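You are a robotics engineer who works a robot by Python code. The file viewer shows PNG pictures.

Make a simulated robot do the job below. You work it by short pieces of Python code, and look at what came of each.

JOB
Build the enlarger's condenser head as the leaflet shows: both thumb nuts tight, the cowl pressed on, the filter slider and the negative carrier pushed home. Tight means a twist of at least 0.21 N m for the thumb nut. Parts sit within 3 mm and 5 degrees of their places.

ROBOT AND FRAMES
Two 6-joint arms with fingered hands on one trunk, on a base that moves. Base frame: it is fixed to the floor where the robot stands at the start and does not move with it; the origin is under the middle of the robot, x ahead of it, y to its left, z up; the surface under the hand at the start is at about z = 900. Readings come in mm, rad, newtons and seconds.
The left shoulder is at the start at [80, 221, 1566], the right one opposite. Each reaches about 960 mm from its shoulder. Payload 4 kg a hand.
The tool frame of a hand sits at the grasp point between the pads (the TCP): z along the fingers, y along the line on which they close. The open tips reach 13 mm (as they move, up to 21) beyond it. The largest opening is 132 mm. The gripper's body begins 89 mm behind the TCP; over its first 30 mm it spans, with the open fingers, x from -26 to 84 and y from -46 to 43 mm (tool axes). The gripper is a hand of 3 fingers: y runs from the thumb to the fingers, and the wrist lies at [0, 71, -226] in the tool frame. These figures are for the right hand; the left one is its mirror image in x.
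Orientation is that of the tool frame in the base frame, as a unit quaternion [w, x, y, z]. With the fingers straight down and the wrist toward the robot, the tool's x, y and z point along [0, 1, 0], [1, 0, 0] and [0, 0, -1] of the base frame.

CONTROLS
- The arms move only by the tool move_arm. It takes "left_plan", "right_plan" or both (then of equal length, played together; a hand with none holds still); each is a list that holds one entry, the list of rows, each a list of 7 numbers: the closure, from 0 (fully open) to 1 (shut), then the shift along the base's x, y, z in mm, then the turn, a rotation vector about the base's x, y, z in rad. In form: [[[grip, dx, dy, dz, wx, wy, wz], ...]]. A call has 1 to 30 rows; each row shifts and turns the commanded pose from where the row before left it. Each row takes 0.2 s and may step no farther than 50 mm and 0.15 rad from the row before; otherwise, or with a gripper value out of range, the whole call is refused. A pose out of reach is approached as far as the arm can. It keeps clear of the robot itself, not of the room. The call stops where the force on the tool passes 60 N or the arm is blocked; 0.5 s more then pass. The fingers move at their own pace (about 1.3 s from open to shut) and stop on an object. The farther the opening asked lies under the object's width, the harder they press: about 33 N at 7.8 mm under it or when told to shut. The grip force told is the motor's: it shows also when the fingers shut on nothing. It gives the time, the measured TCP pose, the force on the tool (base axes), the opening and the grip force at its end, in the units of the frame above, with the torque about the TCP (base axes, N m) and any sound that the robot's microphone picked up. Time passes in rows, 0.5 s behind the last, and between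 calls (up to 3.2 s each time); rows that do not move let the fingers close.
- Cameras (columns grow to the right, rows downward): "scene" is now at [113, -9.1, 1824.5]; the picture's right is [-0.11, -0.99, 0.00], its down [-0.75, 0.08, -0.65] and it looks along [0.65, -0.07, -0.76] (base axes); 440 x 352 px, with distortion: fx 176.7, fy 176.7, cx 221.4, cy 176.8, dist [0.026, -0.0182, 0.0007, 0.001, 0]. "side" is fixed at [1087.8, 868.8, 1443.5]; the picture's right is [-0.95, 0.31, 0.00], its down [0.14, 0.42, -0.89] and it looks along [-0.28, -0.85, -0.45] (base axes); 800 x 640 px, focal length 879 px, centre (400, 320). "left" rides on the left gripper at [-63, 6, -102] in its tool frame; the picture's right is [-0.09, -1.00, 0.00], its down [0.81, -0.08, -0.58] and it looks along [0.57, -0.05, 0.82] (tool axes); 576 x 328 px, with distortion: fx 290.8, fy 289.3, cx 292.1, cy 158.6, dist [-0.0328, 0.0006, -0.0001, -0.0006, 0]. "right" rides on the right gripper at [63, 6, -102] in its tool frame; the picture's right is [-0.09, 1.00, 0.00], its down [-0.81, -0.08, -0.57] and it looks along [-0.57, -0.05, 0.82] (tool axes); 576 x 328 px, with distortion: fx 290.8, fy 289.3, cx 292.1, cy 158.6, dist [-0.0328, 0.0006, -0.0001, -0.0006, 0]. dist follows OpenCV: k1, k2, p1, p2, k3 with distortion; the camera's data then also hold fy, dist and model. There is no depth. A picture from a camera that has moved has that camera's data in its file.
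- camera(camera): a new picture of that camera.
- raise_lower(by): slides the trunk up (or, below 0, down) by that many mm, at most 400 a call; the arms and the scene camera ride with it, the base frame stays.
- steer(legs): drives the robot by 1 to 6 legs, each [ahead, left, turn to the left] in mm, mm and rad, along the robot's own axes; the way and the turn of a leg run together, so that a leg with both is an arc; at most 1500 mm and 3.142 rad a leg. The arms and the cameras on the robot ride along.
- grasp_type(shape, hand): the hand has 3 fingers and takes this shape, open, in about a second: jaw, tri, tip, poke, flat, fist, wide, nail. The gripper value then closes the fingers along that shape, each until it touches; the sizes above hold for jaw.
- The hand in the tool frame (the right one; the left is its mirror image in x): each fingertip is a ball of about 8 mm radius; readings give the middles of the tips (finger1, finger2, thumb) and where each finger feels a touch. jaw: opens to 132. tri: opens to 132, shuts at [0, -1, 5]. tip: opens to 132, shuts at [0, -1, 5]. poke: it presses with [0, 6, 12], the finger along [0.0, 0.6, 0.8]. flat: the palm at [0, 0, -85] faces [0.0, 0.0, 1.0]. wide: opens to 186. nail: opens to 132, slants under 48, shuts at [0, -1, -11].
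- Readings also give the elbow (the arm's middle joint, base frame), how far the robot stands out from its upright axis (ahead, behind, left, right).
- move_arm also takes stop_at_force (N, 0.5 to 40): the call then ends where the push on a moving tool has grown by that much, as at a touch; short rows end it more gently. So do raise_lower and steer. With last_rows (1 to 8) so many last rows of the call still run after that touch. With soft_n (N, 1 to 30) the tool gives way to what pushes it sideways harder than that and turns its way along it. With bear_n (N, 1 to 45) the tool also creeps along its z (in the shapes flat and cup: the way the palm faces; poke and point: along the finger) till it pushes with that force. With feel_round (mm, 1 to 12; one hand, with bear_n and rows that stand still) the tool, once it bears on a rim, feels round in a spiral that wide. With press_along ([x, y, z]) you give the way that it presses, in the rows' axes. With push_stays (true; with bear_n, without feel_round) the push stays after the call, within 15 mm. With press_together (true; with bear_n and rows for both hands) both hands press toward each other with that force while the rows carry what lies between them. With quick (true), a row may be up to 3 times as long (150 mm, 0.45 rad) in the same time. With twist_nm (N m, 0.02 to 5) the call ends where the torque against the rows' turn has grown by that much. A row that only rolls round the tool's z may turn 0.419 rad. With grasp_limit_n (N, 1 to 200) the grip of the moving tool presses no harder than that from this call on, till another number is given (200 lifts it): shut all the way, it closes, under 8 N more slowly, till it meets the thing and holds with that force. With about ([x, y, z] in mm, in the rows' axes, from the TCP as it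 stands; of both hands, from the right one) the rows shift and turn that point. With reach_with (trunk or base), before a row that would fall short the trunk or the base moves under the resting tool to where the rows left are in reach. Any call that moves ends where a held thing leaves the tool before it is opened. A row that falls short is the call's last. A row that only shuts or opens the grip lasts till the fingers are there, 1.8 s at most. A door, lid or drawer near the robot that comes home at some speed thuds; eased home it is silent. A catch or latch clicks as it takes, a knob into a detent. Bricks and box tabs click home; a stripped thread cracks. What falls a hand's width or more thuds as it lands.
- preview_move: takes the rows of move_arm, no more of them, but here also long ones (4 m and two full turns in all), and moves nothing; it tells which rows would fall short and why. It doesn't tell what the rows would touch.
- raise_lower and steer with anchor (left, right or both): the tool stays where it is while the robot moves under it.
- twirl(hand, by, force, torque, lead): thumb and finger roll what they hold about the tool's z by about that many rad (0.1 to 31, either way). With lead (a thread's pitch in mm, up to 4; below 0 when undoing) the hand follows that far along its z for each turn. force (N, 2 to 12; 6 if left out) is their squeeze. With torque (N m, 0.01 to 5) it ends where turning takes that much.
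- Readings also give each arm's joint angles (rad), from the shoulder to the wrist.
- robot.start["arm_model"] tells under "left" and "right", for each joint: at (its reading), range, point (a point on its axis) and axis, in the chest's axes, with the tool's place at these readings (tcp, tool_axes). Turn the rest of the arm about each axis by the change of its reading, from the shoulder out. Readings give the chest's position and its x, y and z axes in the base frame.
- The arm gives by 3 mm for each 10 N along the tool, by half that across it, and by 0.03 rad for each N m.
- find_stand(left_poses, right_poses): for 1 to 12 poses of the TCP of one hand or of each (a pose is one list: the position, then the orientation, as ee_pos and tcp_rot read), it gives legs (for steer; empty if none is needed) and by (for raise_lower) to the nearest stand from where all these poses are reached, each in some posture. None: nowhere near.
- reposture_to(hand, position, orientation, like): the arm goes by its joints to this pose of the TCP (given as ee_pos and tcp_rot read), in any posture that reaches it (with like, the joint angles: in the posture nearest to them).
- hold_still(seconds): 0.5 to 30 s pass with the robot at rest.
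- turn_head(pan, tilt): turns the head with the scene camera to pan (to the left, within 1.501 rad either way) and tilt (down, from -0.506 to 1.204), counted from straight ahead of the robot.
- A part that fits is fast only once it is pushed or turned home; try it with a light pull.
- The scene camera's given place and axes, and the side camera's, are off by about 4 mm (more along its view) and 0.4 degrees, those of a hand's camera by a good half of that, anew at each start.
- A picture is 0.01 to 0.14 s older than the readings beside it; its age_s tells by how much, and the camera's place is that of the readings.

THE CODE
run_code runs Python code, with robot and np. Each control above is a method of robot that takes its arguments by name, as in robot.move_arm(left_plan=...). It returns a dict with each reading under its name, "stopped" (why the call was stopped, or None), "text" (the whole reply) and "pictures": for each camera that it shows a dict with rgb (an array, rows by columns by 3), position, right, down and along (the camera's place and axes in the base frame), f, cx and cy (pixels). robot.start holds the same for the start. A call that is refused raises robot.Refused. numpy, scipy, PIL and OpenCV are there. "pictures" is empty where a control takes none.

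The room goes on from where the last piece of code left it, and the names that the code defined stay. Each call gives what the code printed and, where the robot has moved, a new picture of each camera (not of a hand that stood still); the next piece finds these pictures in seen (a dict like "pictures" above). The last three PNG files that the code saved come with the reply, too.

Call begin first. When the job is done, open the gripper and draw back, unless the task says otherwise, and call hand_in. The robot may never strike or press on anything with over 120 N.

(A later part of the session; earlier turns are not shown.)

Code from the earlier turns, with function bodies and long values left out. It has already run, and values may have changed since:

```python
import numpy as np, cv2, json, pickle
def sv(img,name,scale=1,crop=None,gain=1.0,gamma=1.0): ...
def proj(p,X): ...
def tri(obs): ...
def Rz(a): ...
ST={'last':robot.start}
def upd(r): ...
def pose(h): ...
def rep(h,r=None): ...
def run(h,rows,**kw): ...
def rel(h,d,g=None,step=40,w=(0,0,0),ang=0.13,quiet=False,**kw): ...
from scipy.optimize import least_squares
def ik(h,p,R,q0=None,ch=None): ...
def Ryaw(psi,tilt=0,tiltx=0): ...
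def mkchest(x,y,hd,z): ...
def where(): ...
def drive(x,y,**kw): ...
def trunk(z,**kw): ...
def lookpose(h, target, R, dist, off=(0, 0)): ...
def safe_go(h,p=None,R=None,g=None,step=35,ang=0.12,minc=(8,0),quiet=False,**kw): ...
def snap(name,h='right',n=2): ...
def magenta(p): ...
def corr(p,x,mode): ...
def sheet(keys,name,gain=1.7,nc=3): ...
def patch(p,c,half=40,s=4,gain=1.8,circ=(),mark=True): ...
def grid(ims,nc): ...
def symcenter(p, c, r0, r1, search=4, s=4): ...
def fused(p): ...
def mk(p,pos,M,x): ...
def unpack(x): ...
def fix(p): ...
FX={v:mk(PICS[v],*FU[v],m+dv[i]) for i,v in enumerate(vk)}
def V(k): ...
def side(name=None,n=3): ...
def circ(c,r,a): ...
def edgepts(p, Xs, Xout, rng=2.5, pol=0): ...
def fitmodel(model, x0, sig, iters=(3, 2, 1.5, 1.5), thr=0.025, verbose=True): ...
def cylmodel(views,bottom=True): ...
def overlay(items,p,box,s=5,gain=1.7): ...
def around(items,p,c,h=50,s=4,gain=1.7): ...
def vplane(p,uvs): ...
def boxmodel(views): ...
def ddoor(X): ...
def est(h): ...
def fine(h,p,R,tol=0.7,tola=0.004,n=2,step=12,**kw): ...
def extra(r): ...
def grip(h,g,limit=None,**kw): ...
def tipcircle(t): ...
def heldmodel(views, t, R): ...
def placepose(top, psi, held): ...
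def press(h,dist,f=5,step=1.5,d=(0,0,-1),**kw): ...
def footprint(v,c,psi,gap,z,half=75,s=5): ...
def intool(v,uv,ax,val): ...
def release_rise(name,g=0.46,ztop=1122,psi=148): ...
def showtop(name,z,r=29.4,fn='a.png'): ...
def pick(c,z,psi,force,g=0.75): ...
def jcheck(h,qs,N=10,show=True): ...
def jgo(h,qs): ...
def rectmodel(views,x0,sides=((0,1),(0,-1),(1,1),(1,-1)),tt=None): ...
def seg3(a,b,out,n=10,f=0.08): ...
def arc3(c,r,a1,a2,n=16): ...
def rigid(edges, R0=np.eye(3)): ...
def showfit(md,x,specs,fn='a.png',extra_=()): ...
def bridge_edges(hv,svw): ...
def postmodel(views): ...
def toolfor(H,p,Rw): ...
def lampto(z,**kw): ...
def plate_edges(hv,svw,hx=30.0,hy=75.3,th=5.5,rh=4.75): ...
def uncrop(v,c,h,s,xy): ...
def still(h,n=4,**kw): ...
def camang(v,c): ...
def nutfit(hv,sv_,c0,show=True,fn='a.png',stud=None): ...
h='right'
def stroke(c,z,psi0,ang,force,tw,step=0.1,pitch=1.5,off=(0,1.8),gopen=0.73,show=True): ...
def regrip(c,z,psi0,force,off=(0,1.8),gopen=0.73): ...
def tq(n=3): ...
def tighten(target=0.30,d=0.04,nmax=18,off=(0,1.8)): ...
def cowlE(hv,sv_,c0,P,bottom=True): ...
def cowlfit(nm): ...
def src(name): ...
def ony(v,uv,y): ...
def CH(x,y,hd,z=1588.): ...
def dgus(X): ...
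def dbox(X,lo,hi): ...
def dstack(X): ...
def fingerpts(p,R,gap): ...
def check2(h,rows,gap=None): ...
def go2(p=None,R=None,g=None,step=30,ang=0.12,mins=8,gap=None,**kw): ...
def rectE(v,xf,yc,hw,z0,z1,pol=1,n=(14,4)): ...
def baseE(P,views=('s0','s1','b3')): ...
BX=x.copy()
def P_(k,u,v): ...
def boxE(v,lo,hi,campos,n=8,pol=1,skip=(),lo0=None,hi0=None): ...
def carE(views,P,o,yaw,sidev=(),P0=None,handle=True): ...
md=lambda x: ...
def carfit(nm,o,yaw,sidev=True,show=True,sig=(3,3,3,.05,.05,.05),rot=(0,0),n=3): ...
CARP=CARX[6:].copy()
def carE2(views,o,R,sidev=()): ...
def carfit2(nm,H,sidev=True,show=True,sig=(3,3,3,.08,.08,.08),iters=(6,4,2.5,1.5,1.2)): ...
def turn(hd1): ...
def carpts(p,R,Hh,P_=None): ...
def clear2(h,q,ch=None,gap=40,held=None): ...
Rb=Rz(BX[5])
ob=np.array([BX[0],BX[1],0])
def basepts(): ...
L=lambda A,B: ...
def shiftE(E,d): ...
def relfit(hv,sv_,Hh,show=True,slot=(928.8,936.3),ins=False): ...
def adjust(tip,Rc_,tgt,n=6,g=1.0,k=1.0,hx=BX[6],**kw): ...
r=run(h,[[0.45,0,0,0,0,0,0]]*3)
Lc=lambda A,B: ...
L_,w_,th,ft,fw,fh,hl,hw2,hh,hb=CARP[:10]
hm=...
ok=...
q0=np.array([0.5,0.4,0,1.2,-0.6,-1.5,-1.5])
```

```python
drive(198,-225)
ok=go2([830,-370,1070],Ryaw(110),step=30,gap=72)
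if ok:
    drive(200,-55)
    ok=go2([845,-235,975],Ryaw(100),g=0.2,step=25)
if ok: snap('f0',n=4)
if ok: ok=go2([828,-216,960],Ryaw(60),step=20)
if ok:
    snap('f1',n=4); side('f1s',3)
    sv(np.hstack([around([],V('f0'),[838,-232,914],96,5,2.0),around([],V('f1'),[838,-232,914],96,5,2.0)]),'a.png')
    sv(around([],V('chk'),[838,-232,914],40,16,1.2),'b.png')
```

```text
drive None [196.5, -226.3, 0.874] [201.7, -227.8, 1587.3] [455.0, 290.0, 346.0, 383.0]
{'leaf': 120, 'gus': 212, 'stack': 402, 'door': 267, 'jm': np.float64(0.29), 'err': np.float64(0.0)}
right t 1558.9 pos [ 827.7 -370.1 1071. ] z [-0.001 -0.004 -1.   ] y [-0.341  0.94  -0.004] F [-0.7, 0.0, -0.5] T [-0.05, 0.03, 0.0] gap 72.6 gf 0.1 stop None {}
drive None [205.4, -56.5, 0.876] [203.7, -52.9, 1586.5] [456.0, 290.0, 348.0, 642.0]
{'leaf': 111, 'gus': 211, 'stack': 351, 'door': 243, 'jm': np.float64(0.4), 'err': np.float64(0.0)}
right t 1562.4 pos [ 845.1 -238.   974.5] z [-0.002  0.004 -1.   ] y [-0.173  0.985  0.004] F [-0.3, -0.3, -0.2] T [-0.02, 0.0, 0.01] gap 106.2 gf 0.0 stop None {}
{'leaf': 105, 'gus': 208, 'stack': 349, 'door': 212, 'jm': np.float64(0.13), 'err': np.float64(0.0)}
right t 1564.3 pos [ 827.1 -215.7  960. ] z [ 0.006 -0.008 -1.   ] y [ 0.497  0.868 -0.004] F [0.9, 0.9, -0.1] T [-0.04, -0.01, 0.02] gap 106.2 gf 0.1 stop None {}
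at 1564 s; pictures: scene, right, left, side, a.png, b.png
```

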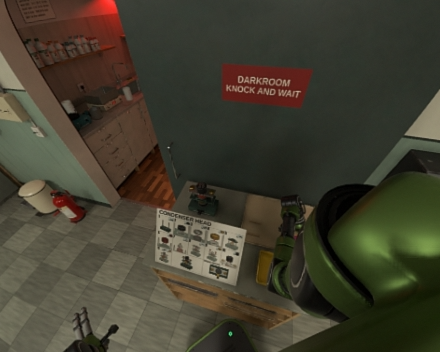

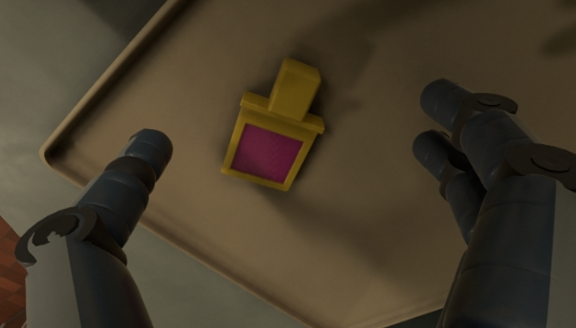

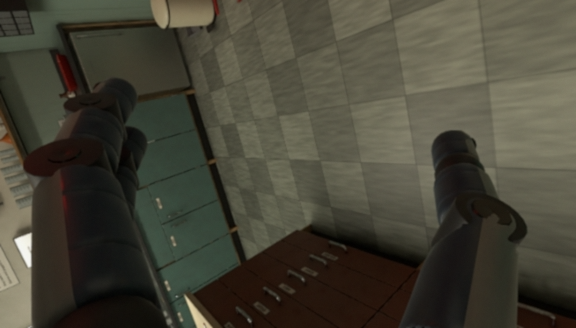

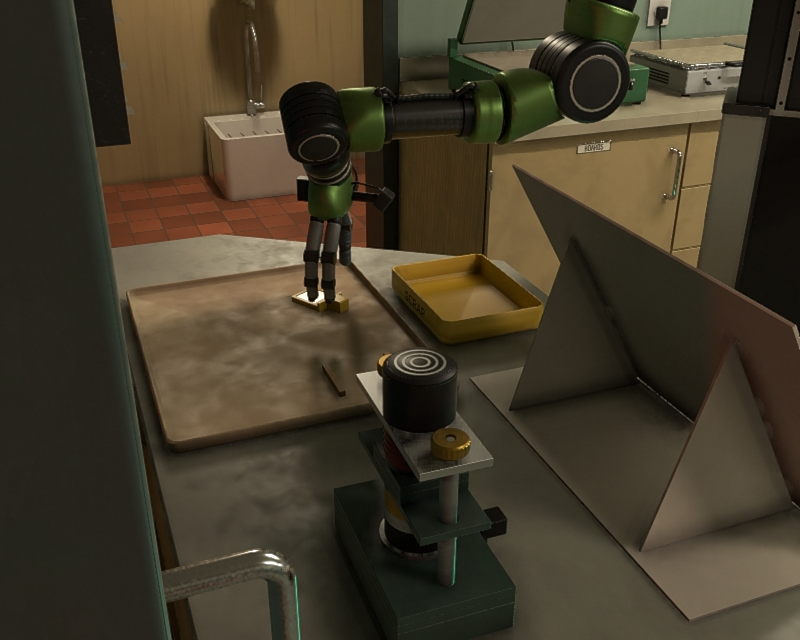

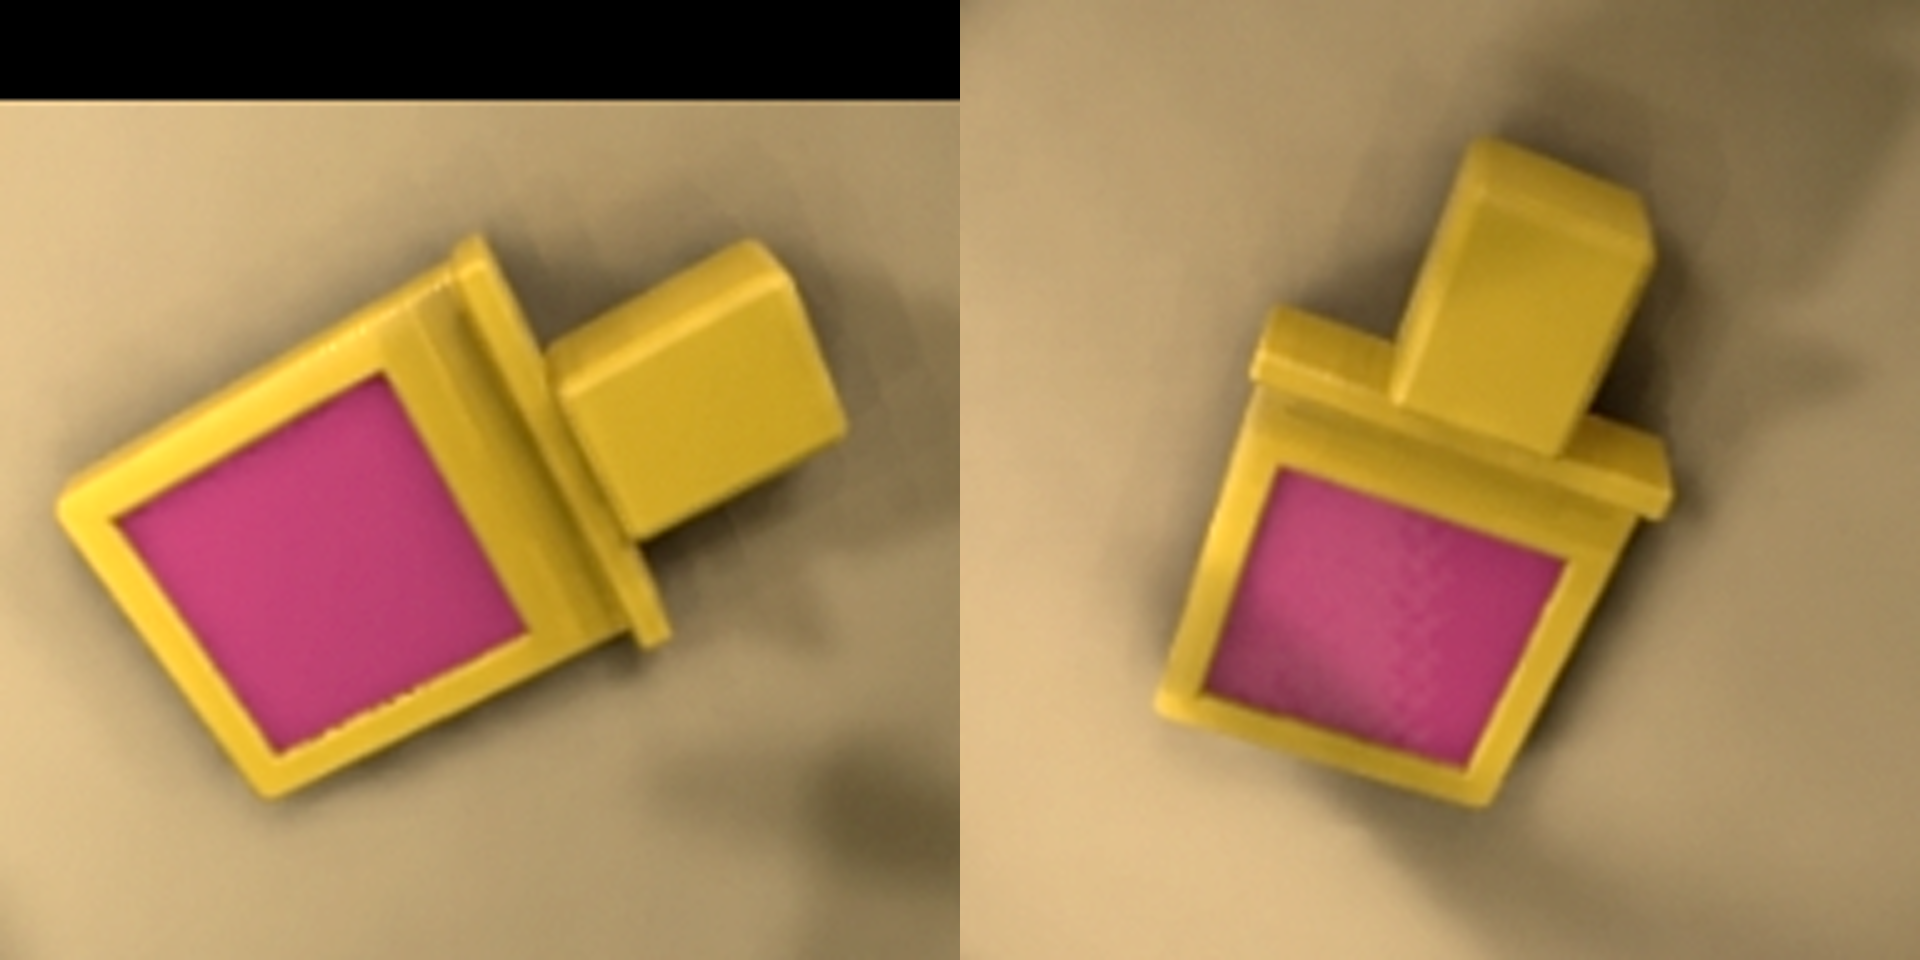

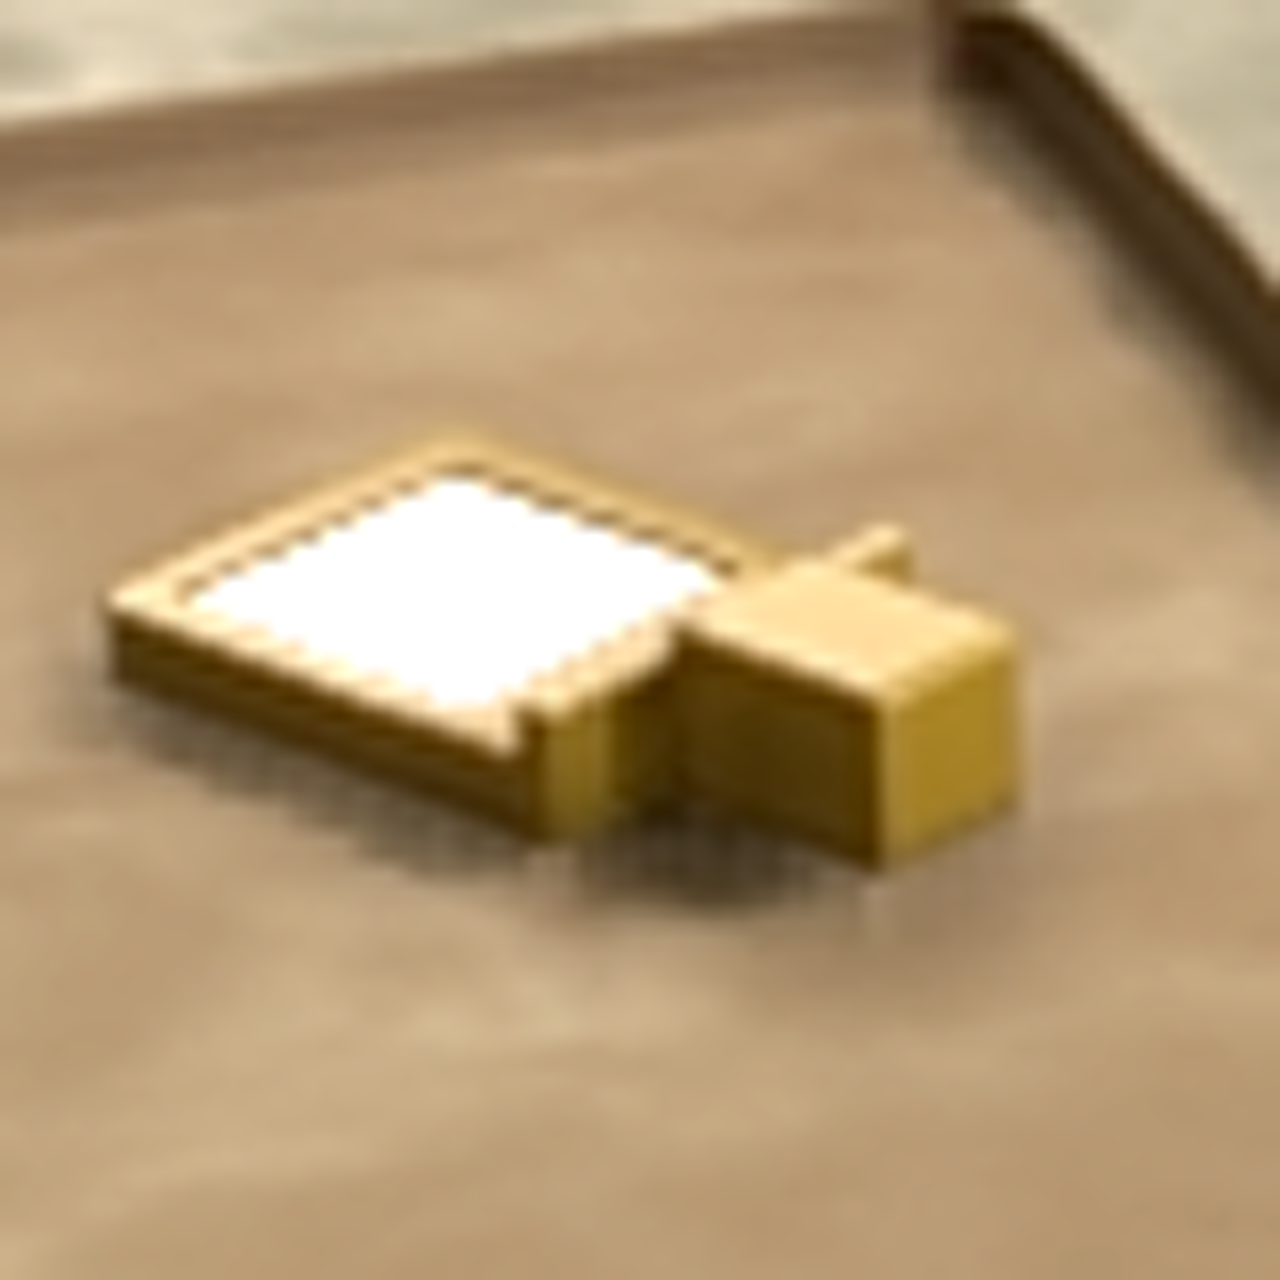

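```python
def box0(k,c,hh): u_,v_=np.round(proj(V(k),np.array(c,float))).astype(int); return u_-hh,v_-hh
cf=[838,-232,914]
def Q(k,u_,v_):
    if k=='chk': b=box0(k,cf,40); s=16
    else: b=box0(k,cf,96); s=5; u_=u_-960 if k=='f1' else u_
    return (V(k),(b[0]+(u_+.5)/s-.5,b[1]+(v_+.5)/s-.5))
pts={}
for nm,obs in dict(w_rm=[('f0',384,371),('f1',1278,464)],w_rp=[('f0',530,632),('f1',1568,560)],w_fm=[('f0',108,519),('f1',1203,692)],w_fp=[('f0',278,756),('f1',1468,771)],
   tip_m=[('f0',53,513),('f1',1153,713),('chk',455,425)],tip_p=[('f0',270,802),('f1',1488,809),('chk',100,598)],
   fl_fp=[('f0',647,650),('f1',1660,521),('chk',505,700)],fl_bp=[('f0',672,637),('f1',1675,495),('chk',545,715)],fl_fm=[('f0',462,280),('f1',1250,380),('chk',880,518)],
   h_fp=[('f0',637,543),('f1',1558,458),('chk',672,622)],h_rp=[('f0',849,431),('f1',1655,252),('chk',880,700)],h_rm=[('f0',790,276),('f1',1475,192),('chk',1020,625)],h_fm=[('f0',560,398),('f1',1395,405),('chk',812,555)]).items():
    X,res=tri([Q(*o_) for o_ in obs]); pts[nm]=X; print(nm,X.round(1),res)
dirf=(pts['w_fm']+pts['w_fp']-pts['w_rm']-pts['w_rp']); yawf=np.arctan2(dirf[1],dirf[0]); of=(pts['fl_fp']+pts['fl_fm'])/2; of[2]=914
print(np.degrees(yawf),of)
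for k in pts: print(k,(Rz(yawf).T@(pts[k]-of)).round(1))
```

```text
w_rm [ 824.6 -244.1  917.8] [[-0.1, -1.5], [1.0, 1.0]]
w_rp [ 853.8 -225.   917.3] [[-0.1, -1.0], [0.7, 0.7]]
w_fm [ 844.7 -274.5  915.1] [[-0.1, -0.8], [0.5, 0.5]]
w_fp [ 873.9 -254.4  916.2] [[-0.1, -0.7], [0.4, 0.5]]
tip_m [ 843.5 -281.   915.7] [[-0.8, -2.0], [1.7, 0.3], [-0.2, -0.3]]
tip_p [ 881.5 -255.9  914.8] [[-0.9, -0.8], [1.3, -0.4], [-0.1, -0.3]]
fl_fp [ 854.1 -212.1  920.1] [[-1.4, -0.5], [1.8, 0.4], [0.4, -0.0]]
fl_bp [ 852.  -209.1  919.9] [[-0.8, -1.0], [1.3, 0.0], [-0.1, -0.2]]
fl_fm [ 814.2 -237.5  920.9] [[-1.6, -1.4], [2.5, 0.3], [0.2, -0.2]]
h_fp [ 839.  -215.8  924. ] [[-0.9, -1.7], [1.8, 0.3], [-0.1, -0.2]]
h_rp [ 825.5 -195.4  923.5] [[-1.0, -0.9], [1.6, -0.1], [-0.0, -0.2]]
h_rm [ 810.5 -205.6  924.3] [[-1.8, -1.4], [2.6, -0.8], [-0.1, -0.4]]
h_fm [ 824.  -226.1  923.8] [[-0.7, -2.0], [1.8, 0.0], [-0.3, -0.3]]
-56.146662087840106 [ 834.191 -224.812  914.   ]
w_rm [ 10.6 -18.7   3.8]
w_rp [11.1 16.2  3.3]
w_fm [ 47.1 -19.    1.1]
w_fp [46.7 16.5  2.2]
tip_m [ 51.8 -23.5   1.7]
tip_p [52.2 21.9  0.8]
fl_fp [ 0.5 23.7  6.1]
fl_bp [-3.2 23.5  5.9]
fl_fm [ -0.5 -23.7   6.9]
h_fp [-4.8  9.  10. ]
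h_rp [-29.2   9.2   9.5]
h_rm [-29.2  -9.   10.3]
h_fm [-4.6 -9.2  9.8]
at 1564 s; pictures: none, as the robot has not moved
```

```python
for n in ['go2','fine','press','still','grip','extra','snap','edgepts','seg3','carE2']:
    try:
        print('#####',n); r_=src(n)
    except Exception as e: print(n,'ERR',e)
FX.pop('g0',None); snap('g0',n=4); side('g0s',4)
c=np.array([834.2,-224.8,915])
sv(np.hstack([around([],V('g0'),c+Rz(np.radians(-56.1))@[12,0,0],120,4,2.2),around([],V('g0s'),c,60,8,1.5)]),'a.png')
print(est(h))
```

```text
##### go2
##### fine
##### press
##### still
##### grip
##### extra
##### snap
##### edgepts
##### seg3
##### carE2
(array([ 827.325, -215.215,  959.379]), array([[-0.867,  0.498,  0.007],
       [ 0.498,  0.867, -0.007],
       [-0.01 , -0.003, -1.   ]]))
at 1564 s; pictures: a.png
```

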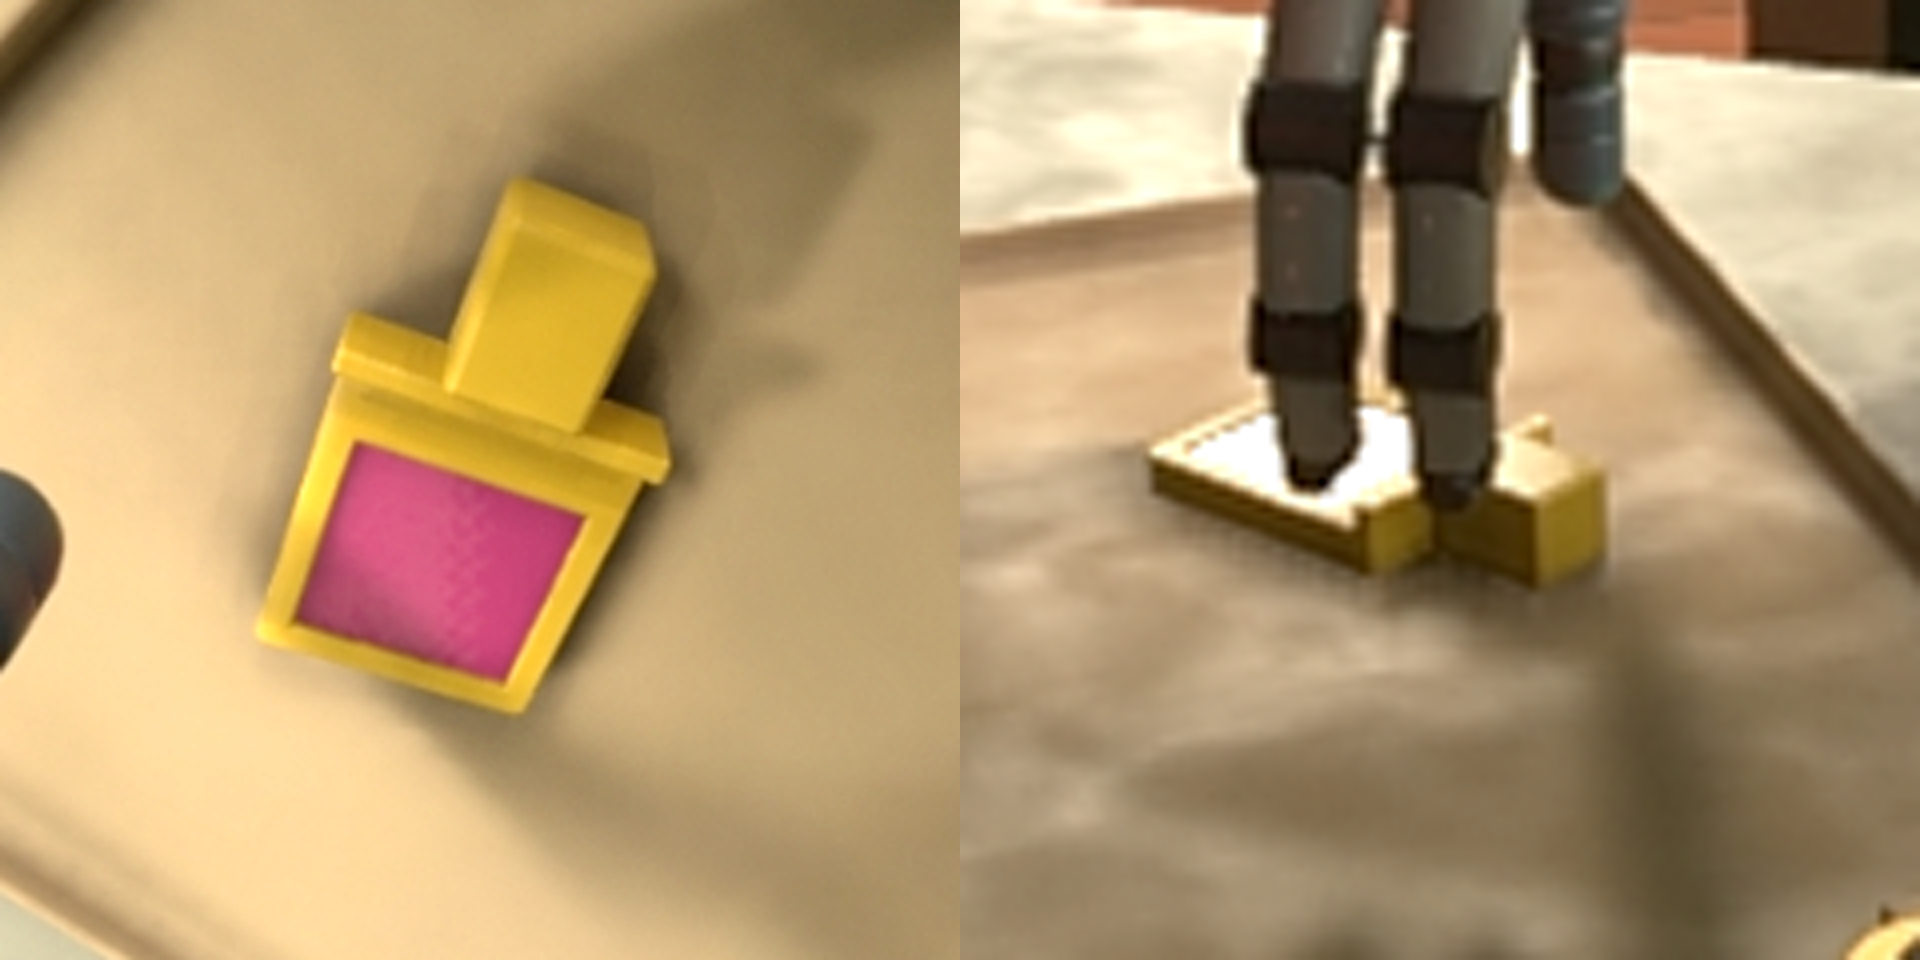

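```python
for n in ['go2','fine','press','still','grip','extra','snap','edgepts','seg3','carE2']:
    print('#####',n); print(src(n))
c=np.array([834.2,-224.8,915]); c2=c+Rz(np.radians(-56.1))@[12,0,0]
sv(np.hstack([around([],V('f0'),c2,80,6,2.0),around([],V('f1'),c2,120,4,2.0)]),'a.png')
sv(np.hstack([around([],V('f1s'),c2,48,10,1.0),around([],V('chk'),c2,48,10,1.0)]),'b.png')
for k in ['f0','f1','f1s','chk','g0']: print(k,V(k)['position'])
```

```text
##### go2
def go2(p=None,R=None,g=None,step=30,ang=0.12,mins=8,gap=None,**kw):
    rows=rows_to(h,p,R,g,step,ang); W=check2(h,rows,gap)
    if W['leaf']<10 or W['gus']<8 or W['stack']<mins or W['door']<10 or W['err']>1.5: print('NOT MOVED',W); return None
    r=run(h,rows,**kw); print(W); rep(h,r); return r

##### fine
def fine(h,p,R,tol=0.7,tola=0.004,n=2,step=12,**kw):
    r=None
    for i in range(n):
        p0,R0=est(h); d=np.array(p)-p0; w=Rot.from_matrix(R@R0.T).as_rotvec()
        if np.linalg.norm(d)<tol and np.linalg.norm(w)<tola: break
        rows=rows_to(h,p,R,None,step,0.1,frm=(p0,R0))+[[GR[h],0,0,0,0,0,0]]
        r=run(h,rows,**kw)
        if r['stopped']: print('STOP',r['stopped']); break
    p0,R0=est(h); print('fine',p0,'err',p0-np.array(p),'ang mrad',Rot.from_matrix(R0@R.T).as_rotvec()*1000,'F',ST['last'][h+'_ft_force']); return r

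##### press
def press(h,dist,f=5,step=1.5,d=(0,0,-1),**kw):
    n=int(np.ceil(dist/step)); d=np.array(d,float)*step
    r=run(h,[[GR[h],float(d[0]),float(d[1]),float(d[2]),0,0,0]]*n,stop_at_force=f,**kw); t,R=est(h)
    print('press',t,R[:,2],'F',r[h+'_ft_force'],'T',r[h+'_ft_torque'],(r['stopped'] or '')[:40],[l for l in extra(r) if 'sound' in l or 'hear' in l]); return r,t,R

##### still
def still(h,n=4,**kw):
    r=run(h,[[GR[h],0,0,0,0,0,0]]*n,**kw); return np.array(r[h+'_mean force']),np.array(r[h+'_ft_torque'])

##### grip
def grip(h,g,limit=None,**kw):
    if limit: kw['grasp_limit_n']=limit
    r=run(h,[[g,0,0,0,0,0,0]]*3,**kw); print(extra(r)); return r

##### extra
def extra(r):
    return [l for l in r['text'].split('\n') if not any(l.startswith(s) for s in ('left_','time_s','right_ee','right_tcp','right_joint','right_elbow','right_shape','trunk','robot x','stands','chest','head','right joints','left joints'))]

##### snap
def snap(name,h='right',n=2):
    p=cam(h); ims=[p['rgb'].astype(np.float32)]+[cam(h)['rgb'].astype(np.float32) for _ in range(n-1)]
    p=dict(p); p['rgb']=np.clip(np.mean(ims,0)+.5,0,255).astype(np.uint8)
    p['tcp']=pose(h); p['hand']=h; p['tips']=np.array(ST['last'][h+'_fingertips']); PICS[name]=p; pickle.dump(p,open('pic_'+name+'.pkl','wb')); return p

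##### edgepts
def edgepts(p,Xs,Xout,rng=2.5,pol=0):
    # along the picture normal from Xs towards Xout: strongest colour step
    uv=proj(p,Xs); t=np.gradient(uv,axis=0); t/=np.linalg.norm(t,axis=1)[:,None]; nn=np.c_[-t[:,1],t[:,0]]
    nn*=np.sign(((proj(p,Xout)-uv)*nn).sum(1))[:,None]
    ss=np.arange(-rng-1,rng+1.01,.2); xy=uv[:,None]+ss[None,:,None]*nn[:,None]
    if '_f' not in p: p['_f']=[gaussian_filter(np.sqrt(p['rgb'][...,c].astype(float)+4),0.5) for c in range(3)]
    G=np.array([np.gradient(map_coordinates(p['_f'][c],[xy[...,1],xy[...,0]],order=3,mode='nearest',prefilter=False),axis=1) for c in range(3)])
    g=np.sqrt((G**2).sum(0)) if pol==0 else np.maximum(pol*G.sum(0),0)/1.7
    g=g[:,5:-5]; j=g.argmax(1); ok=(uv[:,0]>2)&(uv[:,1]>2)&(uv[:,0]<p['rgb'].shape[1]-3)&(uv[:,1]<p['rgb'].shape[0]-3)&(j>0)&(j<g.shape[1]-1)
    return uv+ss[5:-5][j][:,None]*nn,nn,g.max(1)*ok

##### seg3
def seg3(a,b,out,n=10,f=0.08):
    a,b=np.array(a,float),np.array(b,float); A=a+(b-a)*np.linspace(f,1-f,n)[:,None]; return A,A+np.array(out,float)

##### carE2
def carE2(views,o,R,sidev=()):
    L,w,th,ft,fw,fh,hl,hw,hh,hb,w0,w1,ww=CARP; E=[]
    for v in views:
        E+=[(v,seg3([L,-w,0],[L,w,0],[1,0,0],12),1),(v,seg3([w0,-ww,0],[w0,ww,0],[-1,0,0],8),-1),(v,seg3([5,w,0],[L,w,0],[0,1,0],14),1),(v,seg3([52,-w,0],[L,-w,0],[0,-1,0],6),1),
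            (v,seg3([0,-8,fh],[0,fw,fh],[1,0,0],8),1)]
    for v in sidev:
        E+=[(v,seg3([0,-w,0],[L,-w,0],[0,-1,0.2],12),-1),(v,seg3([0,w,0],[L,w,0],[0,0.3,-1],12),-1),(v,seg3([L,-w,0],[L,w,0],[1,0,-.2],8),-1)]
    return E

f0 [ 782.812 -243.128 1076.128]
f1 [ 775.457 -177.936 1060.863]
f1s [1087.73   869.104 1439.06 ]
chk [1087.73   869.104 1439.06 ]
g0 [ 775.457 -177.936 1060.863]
at 1564 s; pictures: a.png, b.png
```

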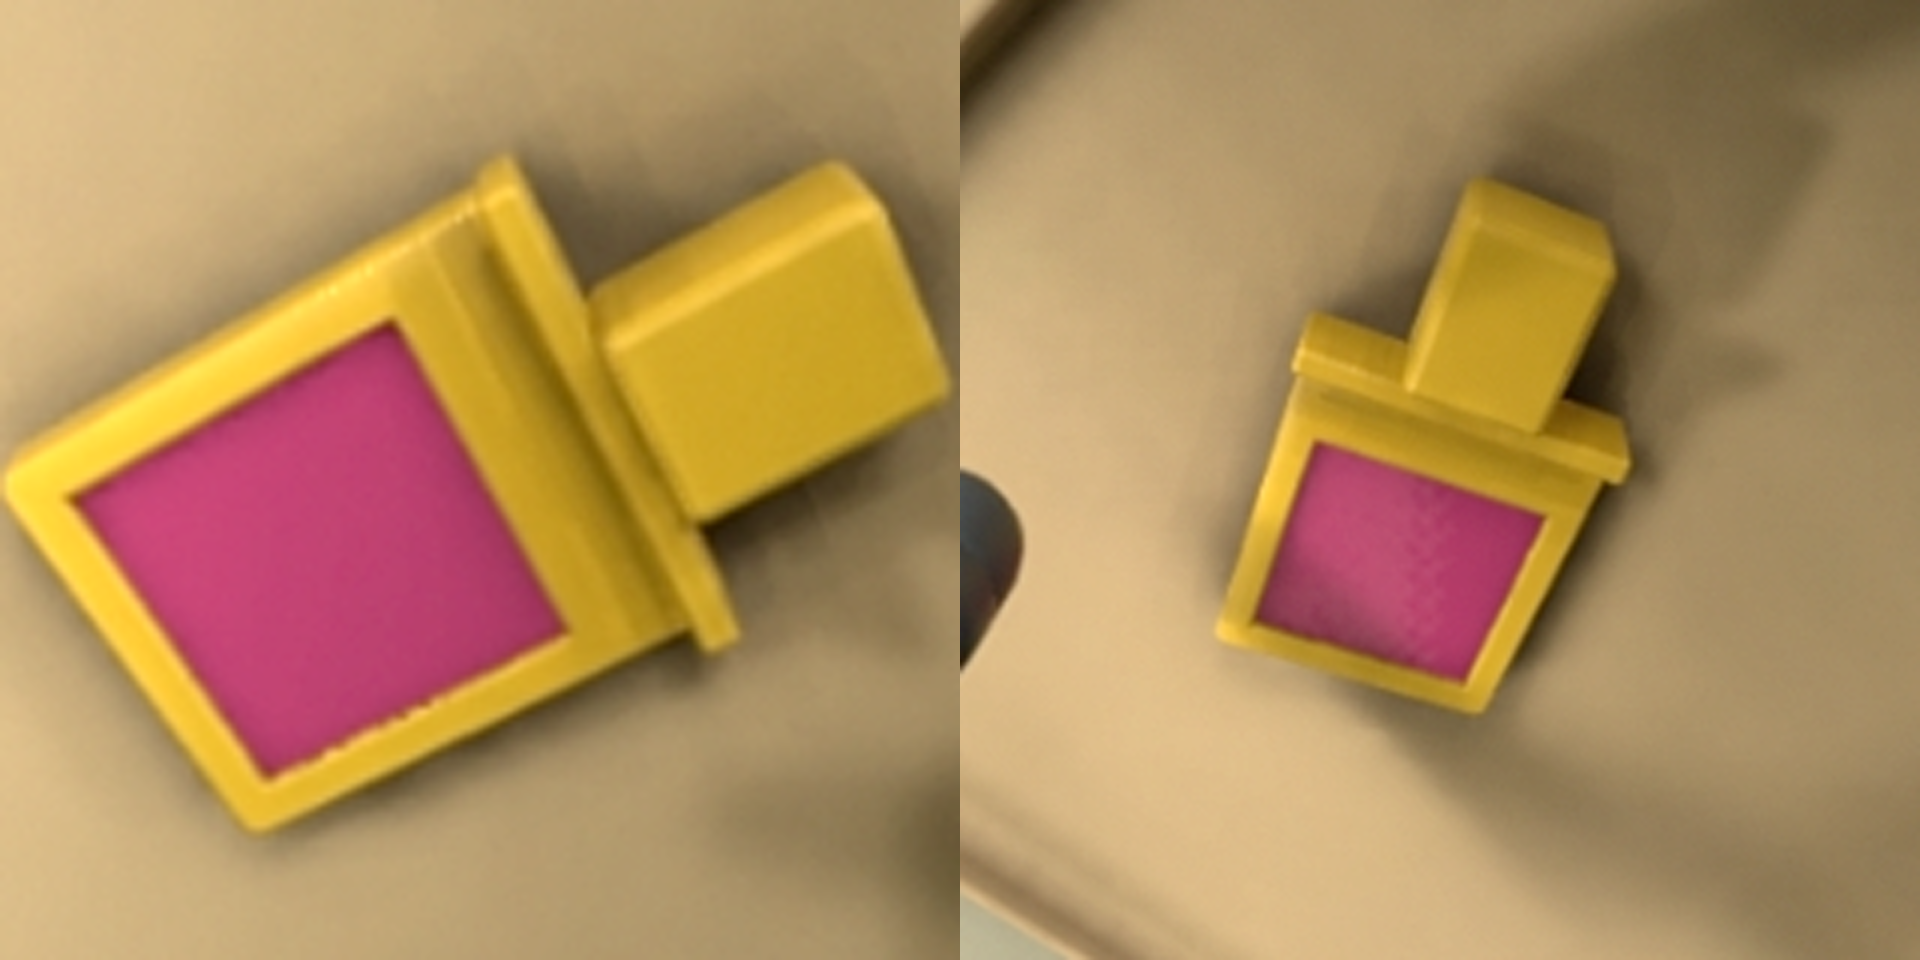

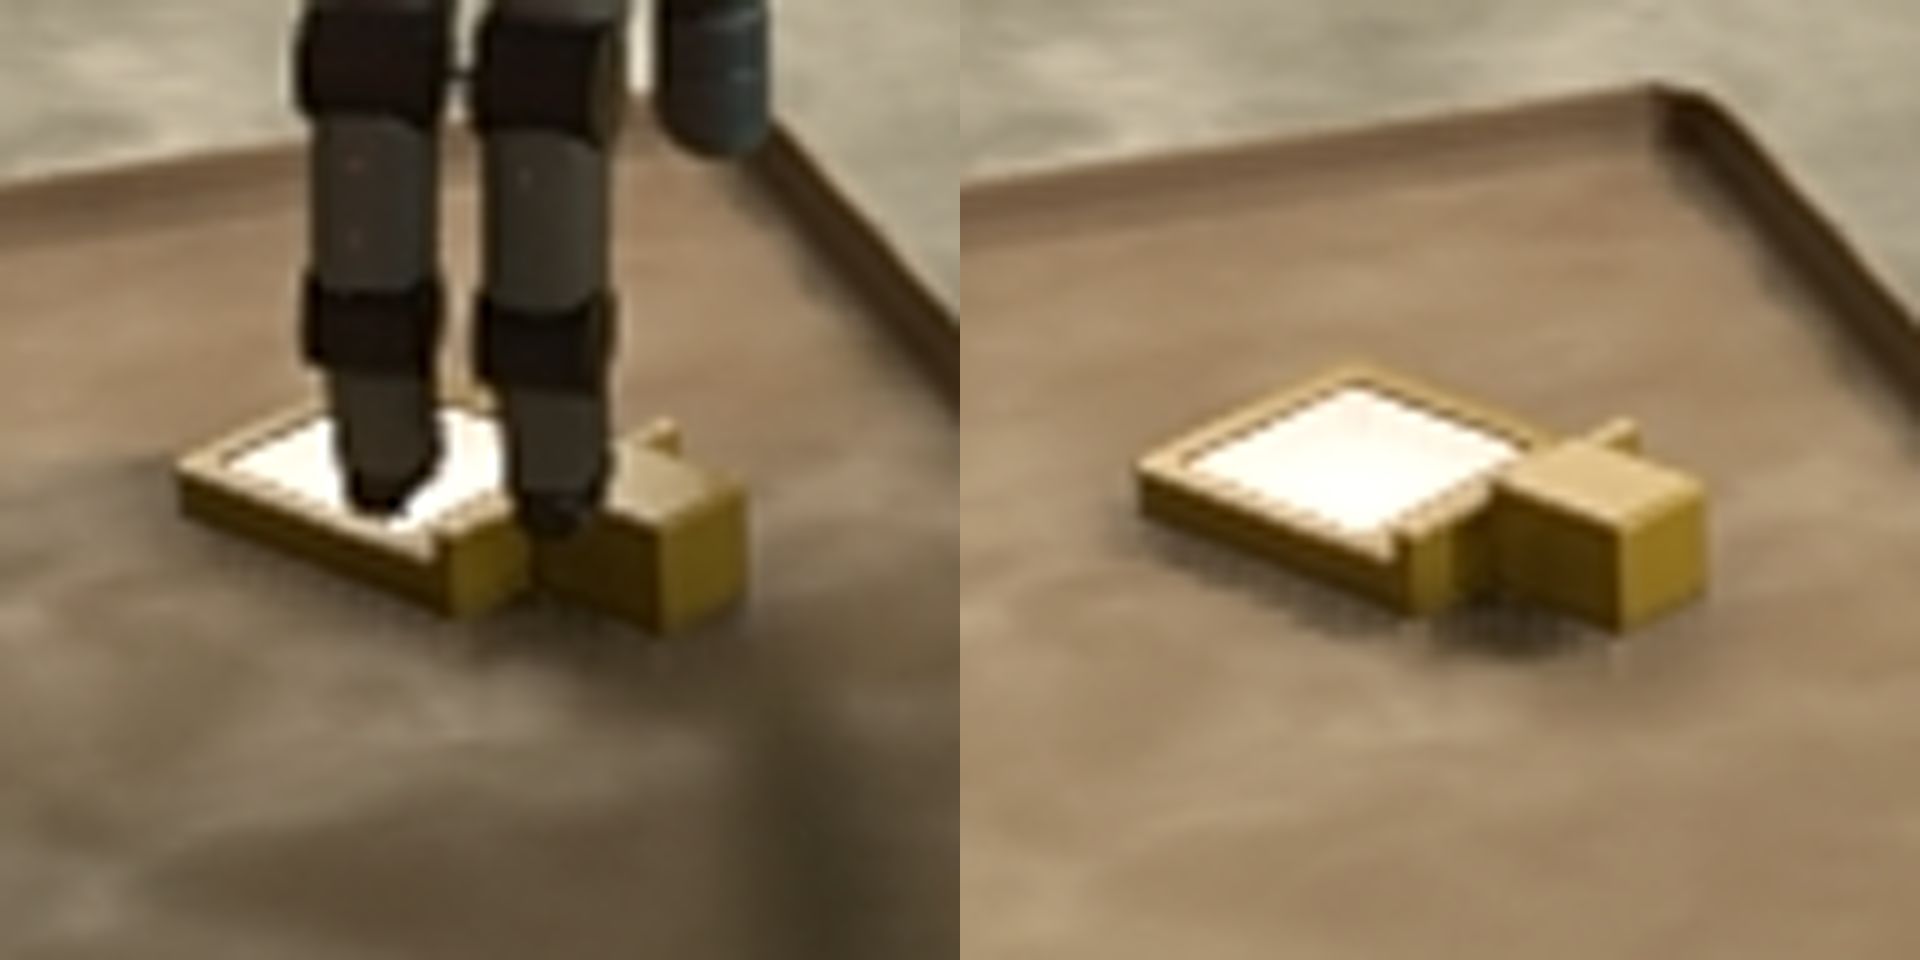

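```python
c=np.array([834.2,-224.8,915]); c2=c+Rz(np.radians(-56.1))@[12,0,0]
def px(v,hh_,s,x,y,xo=0):
    u,vv=np.round(proj(V(v),c2)).astype(int).ravel()
    return np.array([u-hh_+(x-xo+.5)/s-.5,vv-hh_+(y+.5)/s-.5])
def fpts(q):
    L,w,th,ft,fw,fh,hl,hw,hh,w0,w1,ww=q
    return dict(a=[w0,-ww,0],b=[w0,ww,0],c=[w1,ww,0],d=[w1,-ww,0],e=[L,w,0],f=[L,-w,0],eb=[L,w,-th],g=[0,fw,fh],hh=[-ft,fw,fh],i=[0,-fw,fh],j=[-ft,-fw,fh],jb=[-ft,-fw,-th],hb=[-ft,fw,-th],
      k=[-ft,-hw,hh],l=[-ft,hw,hh],m=[-ft-hl,hw,hh],n=[-ft-hl,-hw,hh],nb=[-ft-hl,-hw,-th],mb=[-ft-hl,hw,-th])
obs=[('f0',k,px('f0',80,6,*p)) for k,p in dict(a=(395,320),b=(570,632),c=(265,783),d=(66,497),e=(255,836),f=(3,492),g=(708,655),hh=(742,636),i=(485,207),j=(520,190),jb=(510,153),k=(610,350),l=(700,525),m=(953,392),n=(880,205),nb=(840,160)).items()]
obs+=[('f1',k,px('f1',120,4,*p,xo=960)) for k,p in dict(a=(1317,441),b=(1547,516),c=(1465,685),d=(1254,622),e=(1479,715),f=(1215,636),g=(1621,485),hh=(1632,467),i=(1293,370),j=(1298,350),jb=(1313,313),hb=(1622,420),k=(1408,389),l=(1538,435),m=(1617,272),n=(1470,222),nb=(1475,178),mb=(1604,222)).items()]
obs+=[('chk',k,px('chk',48,10,*p,xo=960)) for k,p in dict(e=(1137,466),f=(1355,360),eb=(1140,515),hb=(1412,618),hh=(1408,540),m=(1620,522),mb=(1620,635),n=(1708,480),nb=(1708,590),l=(1490,478),j=(1642,428)).items()]
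def f(x):
    D=fpts(x[4:16]); R=Rz(x[3]); off={'f0':x[16:19],'f1':x[19:22],'chk':x[22:25]}
    return np.r_[np.concatenate([proj(V(v),R@np.array(D[k])+x[:3]+off[v]).ravel()-uv for v,k,uv in obs])/0.4,x[16:25]/1.0,(x[2]-x[6]-905.7)/0.7]
s=least_squares(f,[834.2,-224.8,914,np.radians(-56.1),52,23,8,4,25,4,26,10,10,11,47,18]+[0]*9,loss='soft_l1')
print(s.x.round(2),np.degrees(s.x[3])); print(np.abs(s.fun).round(1))
FILP=s.x[4:16].copy(); FO=s.x[:3].copy(); FY=s.x[3]; print(dict(zip('L,w,th,ft,fw,fh,hl,hw,hh,w0,w1,ww'.split(','),FILP.round(2))))
```

```text
[ 833.72 -224.92  914.03   -0.99   52.38   22.44    7.35    3.5    23.64    5.94   25.39    9.07    9.4    12.08   47.66   17.72    0.51    0.74    1.03
   -0.43   -0.6     0.71   -0.06   -0.08   -0.13] -56.77059766923997
[0.  0.5 0.1 1.  1.4 0.  2.3 1.7 0.2 0.5 0.5 4.  1.7 0.2 1.4 1.1 0.6 0.7 0.2 2.4 2.1 0.3 4.1 0.  5.2 0.5 0.3 1.  0.9 1.2 0.3 0.9 0.3 0.7 0.2 0.5 1.1 0.5 0.1
 1.  0.5 1.1 1.8 0.5 0.3 0.1 0.5 1.5 0.1 1.1 1.5 0.8 0.6 2.4 0.6 0.1 1.9 5.4 2.3 4.8 1.9 0.1 2.6 2.6 1.1 1.  0.  3.  0.9 0.3 0.7 0.9 0.9 0.9 1.2 0.8 1.3 1.3
 0.1 0.9 0.9 0.1 0.1 0.5 0.6 0.2 1.5 0.2 0.1 1.2 0.5 0.7 1.  0.4 0.6 0.7 0.1 0.1 0.1 1.4]
{'L': np.float64(52.38), 'w': np.float64(22.44), 'th': np.float64(7.35), 'ft': np.float64(3.5), 'fw': np.float64(23.64), 'fh': np.float64(5.94), 'hl': np.float64(25.39), 'hw': np.float64(9.07), 'hh': np.float64(9.4), 'w0': np.float64(12.08), 'w1': np.float64(47.66), 'ww': np.float64(17.72)}
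at 1564 s; pictures: none, as the robot has not moved
```

```python
yaw=np.degrees(FY); psi=yaw+116.8; Rg=Ryaw(psi)
FOh=FO+np.array([-0.2,-0.2,0])
tg=FOh+Rz(FY)@[-21.8,-2.0,0]
go2([tg[0],tg[1],945],Rg,g=0.81,step=8)
still(h,3); fine(h,[tg[0],tg[1],945],Rg,tol=0.4)
t,R=est(h); tips=np.array(ST['last'][h+'_fingertips']); p_,R_=pose(h)
print(tips); tt=(tips-p_)@R_ if np.abs(tips).max()>300 else tips; print('tool',tt)
print('part',((tt@R.T+t-FOh)@Rz(FY)).round(1))
FX.pop('g1',None); snap('g1',n=3)
D=fpts(FILP); PT=np.array(list(D.values()))
sv(around([PT@Rz(FY).T+FOh],V('g1'),c2,120,8,2.0),'a.png')
```

```text
{'leaf': 99, 'gus': 201, 'stack': 338, 'door': 216, 'jm': np.float64(0.14), 'err': np.float64(0.0)}
right t 1565.4 pos [ 820.5 -207.5  944.9] z [ 0.001  0.002 -1.   ] y [0.499 0.867 0.002] F [0.0, -0.9, 0.6] T [-0.01, 0.0, 0.0] gap 39.0 gf 3.8 stop None {}
fine [ 820.418 -208.164  944.716] err [ 0.515 -0.187 -0.284] ang mrad [ 1.784 -0.46   1.762] F [0.3, -0.4, 0.4]
[[ 12.1  21.2   5.2]
 [-12.6  19.8   5.5]
 [  0.2 -21.5   3.8]]
tool [[ 12.1  21.2   5.2]
 [-12.6  19.8   5.5]
 [  0.2 -21.5   3.8]]
part [[-41.8  11.8  25.5]
 [-19.1  21.7  25.2]
 [-11.8 -20.9  26.9]]
at 1568 s; pictures: scene, right, side, a.png
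```

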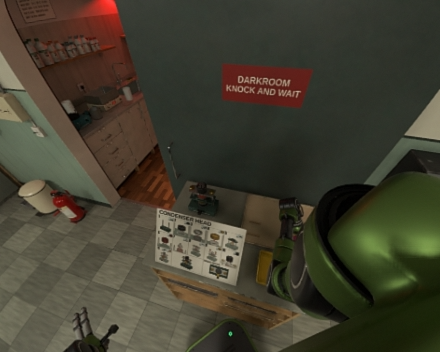

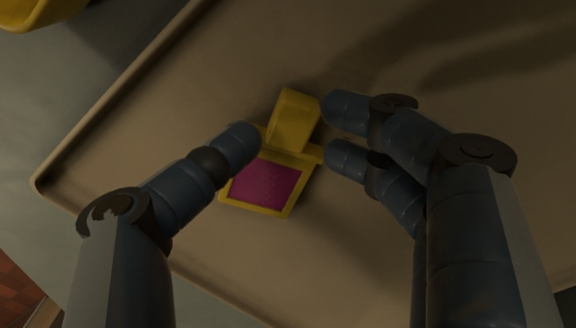

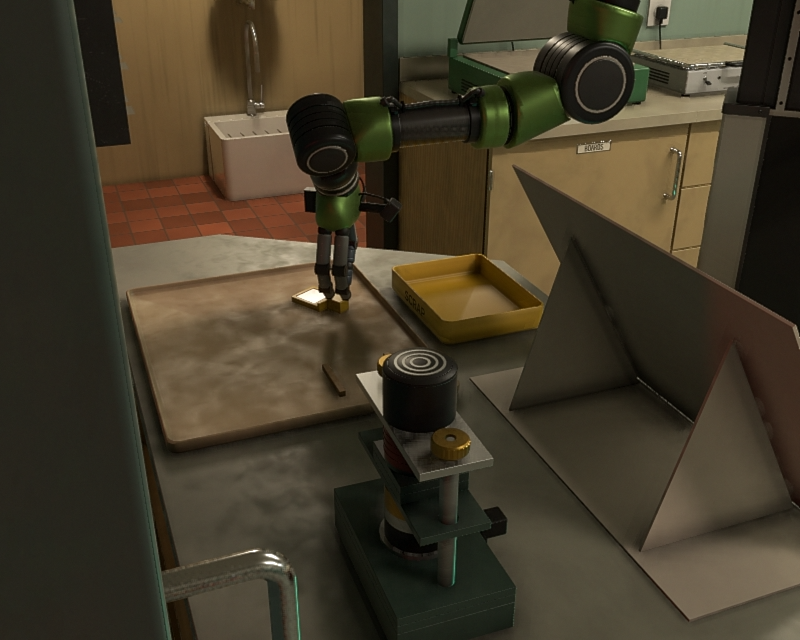

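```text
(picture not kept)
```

```python
FOh=FO.copy()
tg=FOh+Rz(FY)@[-23.8,-2.0,0]
fine(h,[tg[0],tg[1],934],Rg,tol=0.4,step=4)
r,t,R=press(h,12,f=2,step=1.0)
tt=np.array(ST['last'][h+'_fingertips']); print('part',((tt@R.T+t-FOh)@Rz(FY)).round(1)); print(extra(r))
FX.pop('g2',None); snap('g2',n=3); side('g2s',3)
sv(np.hstack([around([PT@Rz(FY).T+FOh],V('g2'),c2,120,4,2.0),around([],V('g2s'),c2,48,10,1.5)]),'a.png')
```

```text
fine [ 819.451 -206.092  933.753] err [ 0.444  0.012 -0.247] ang mrad [1.592 0.536 2.101] F [1.0, 0.7, -1.1]
press [ 819.324 -207.671  920.625] [-0.     0.001 -1.   ] F [0.7, -0.1, 0.3] T [0.03, 0.02, 0.01]  []
part [[-42.7  10.8   1.4]
 [-20.   20.8   1.1]
 [-12.8 -21.9   2.8]]
['right_ft_force: [0.7, -0.1, 0.3]', 'right_ft_torque: [0.03, 0.02, 0.01]', 'right_finger_gap: 25.5', 'right_grasp_force: 0.0', 'right_fingertips: [[12.1, 21.2, 5.2], [-12.6, 19.8, 5.5], [0.2, -21.5, 3.8]]']
at 1572 s; pictures: scene, right, side, a.png
```

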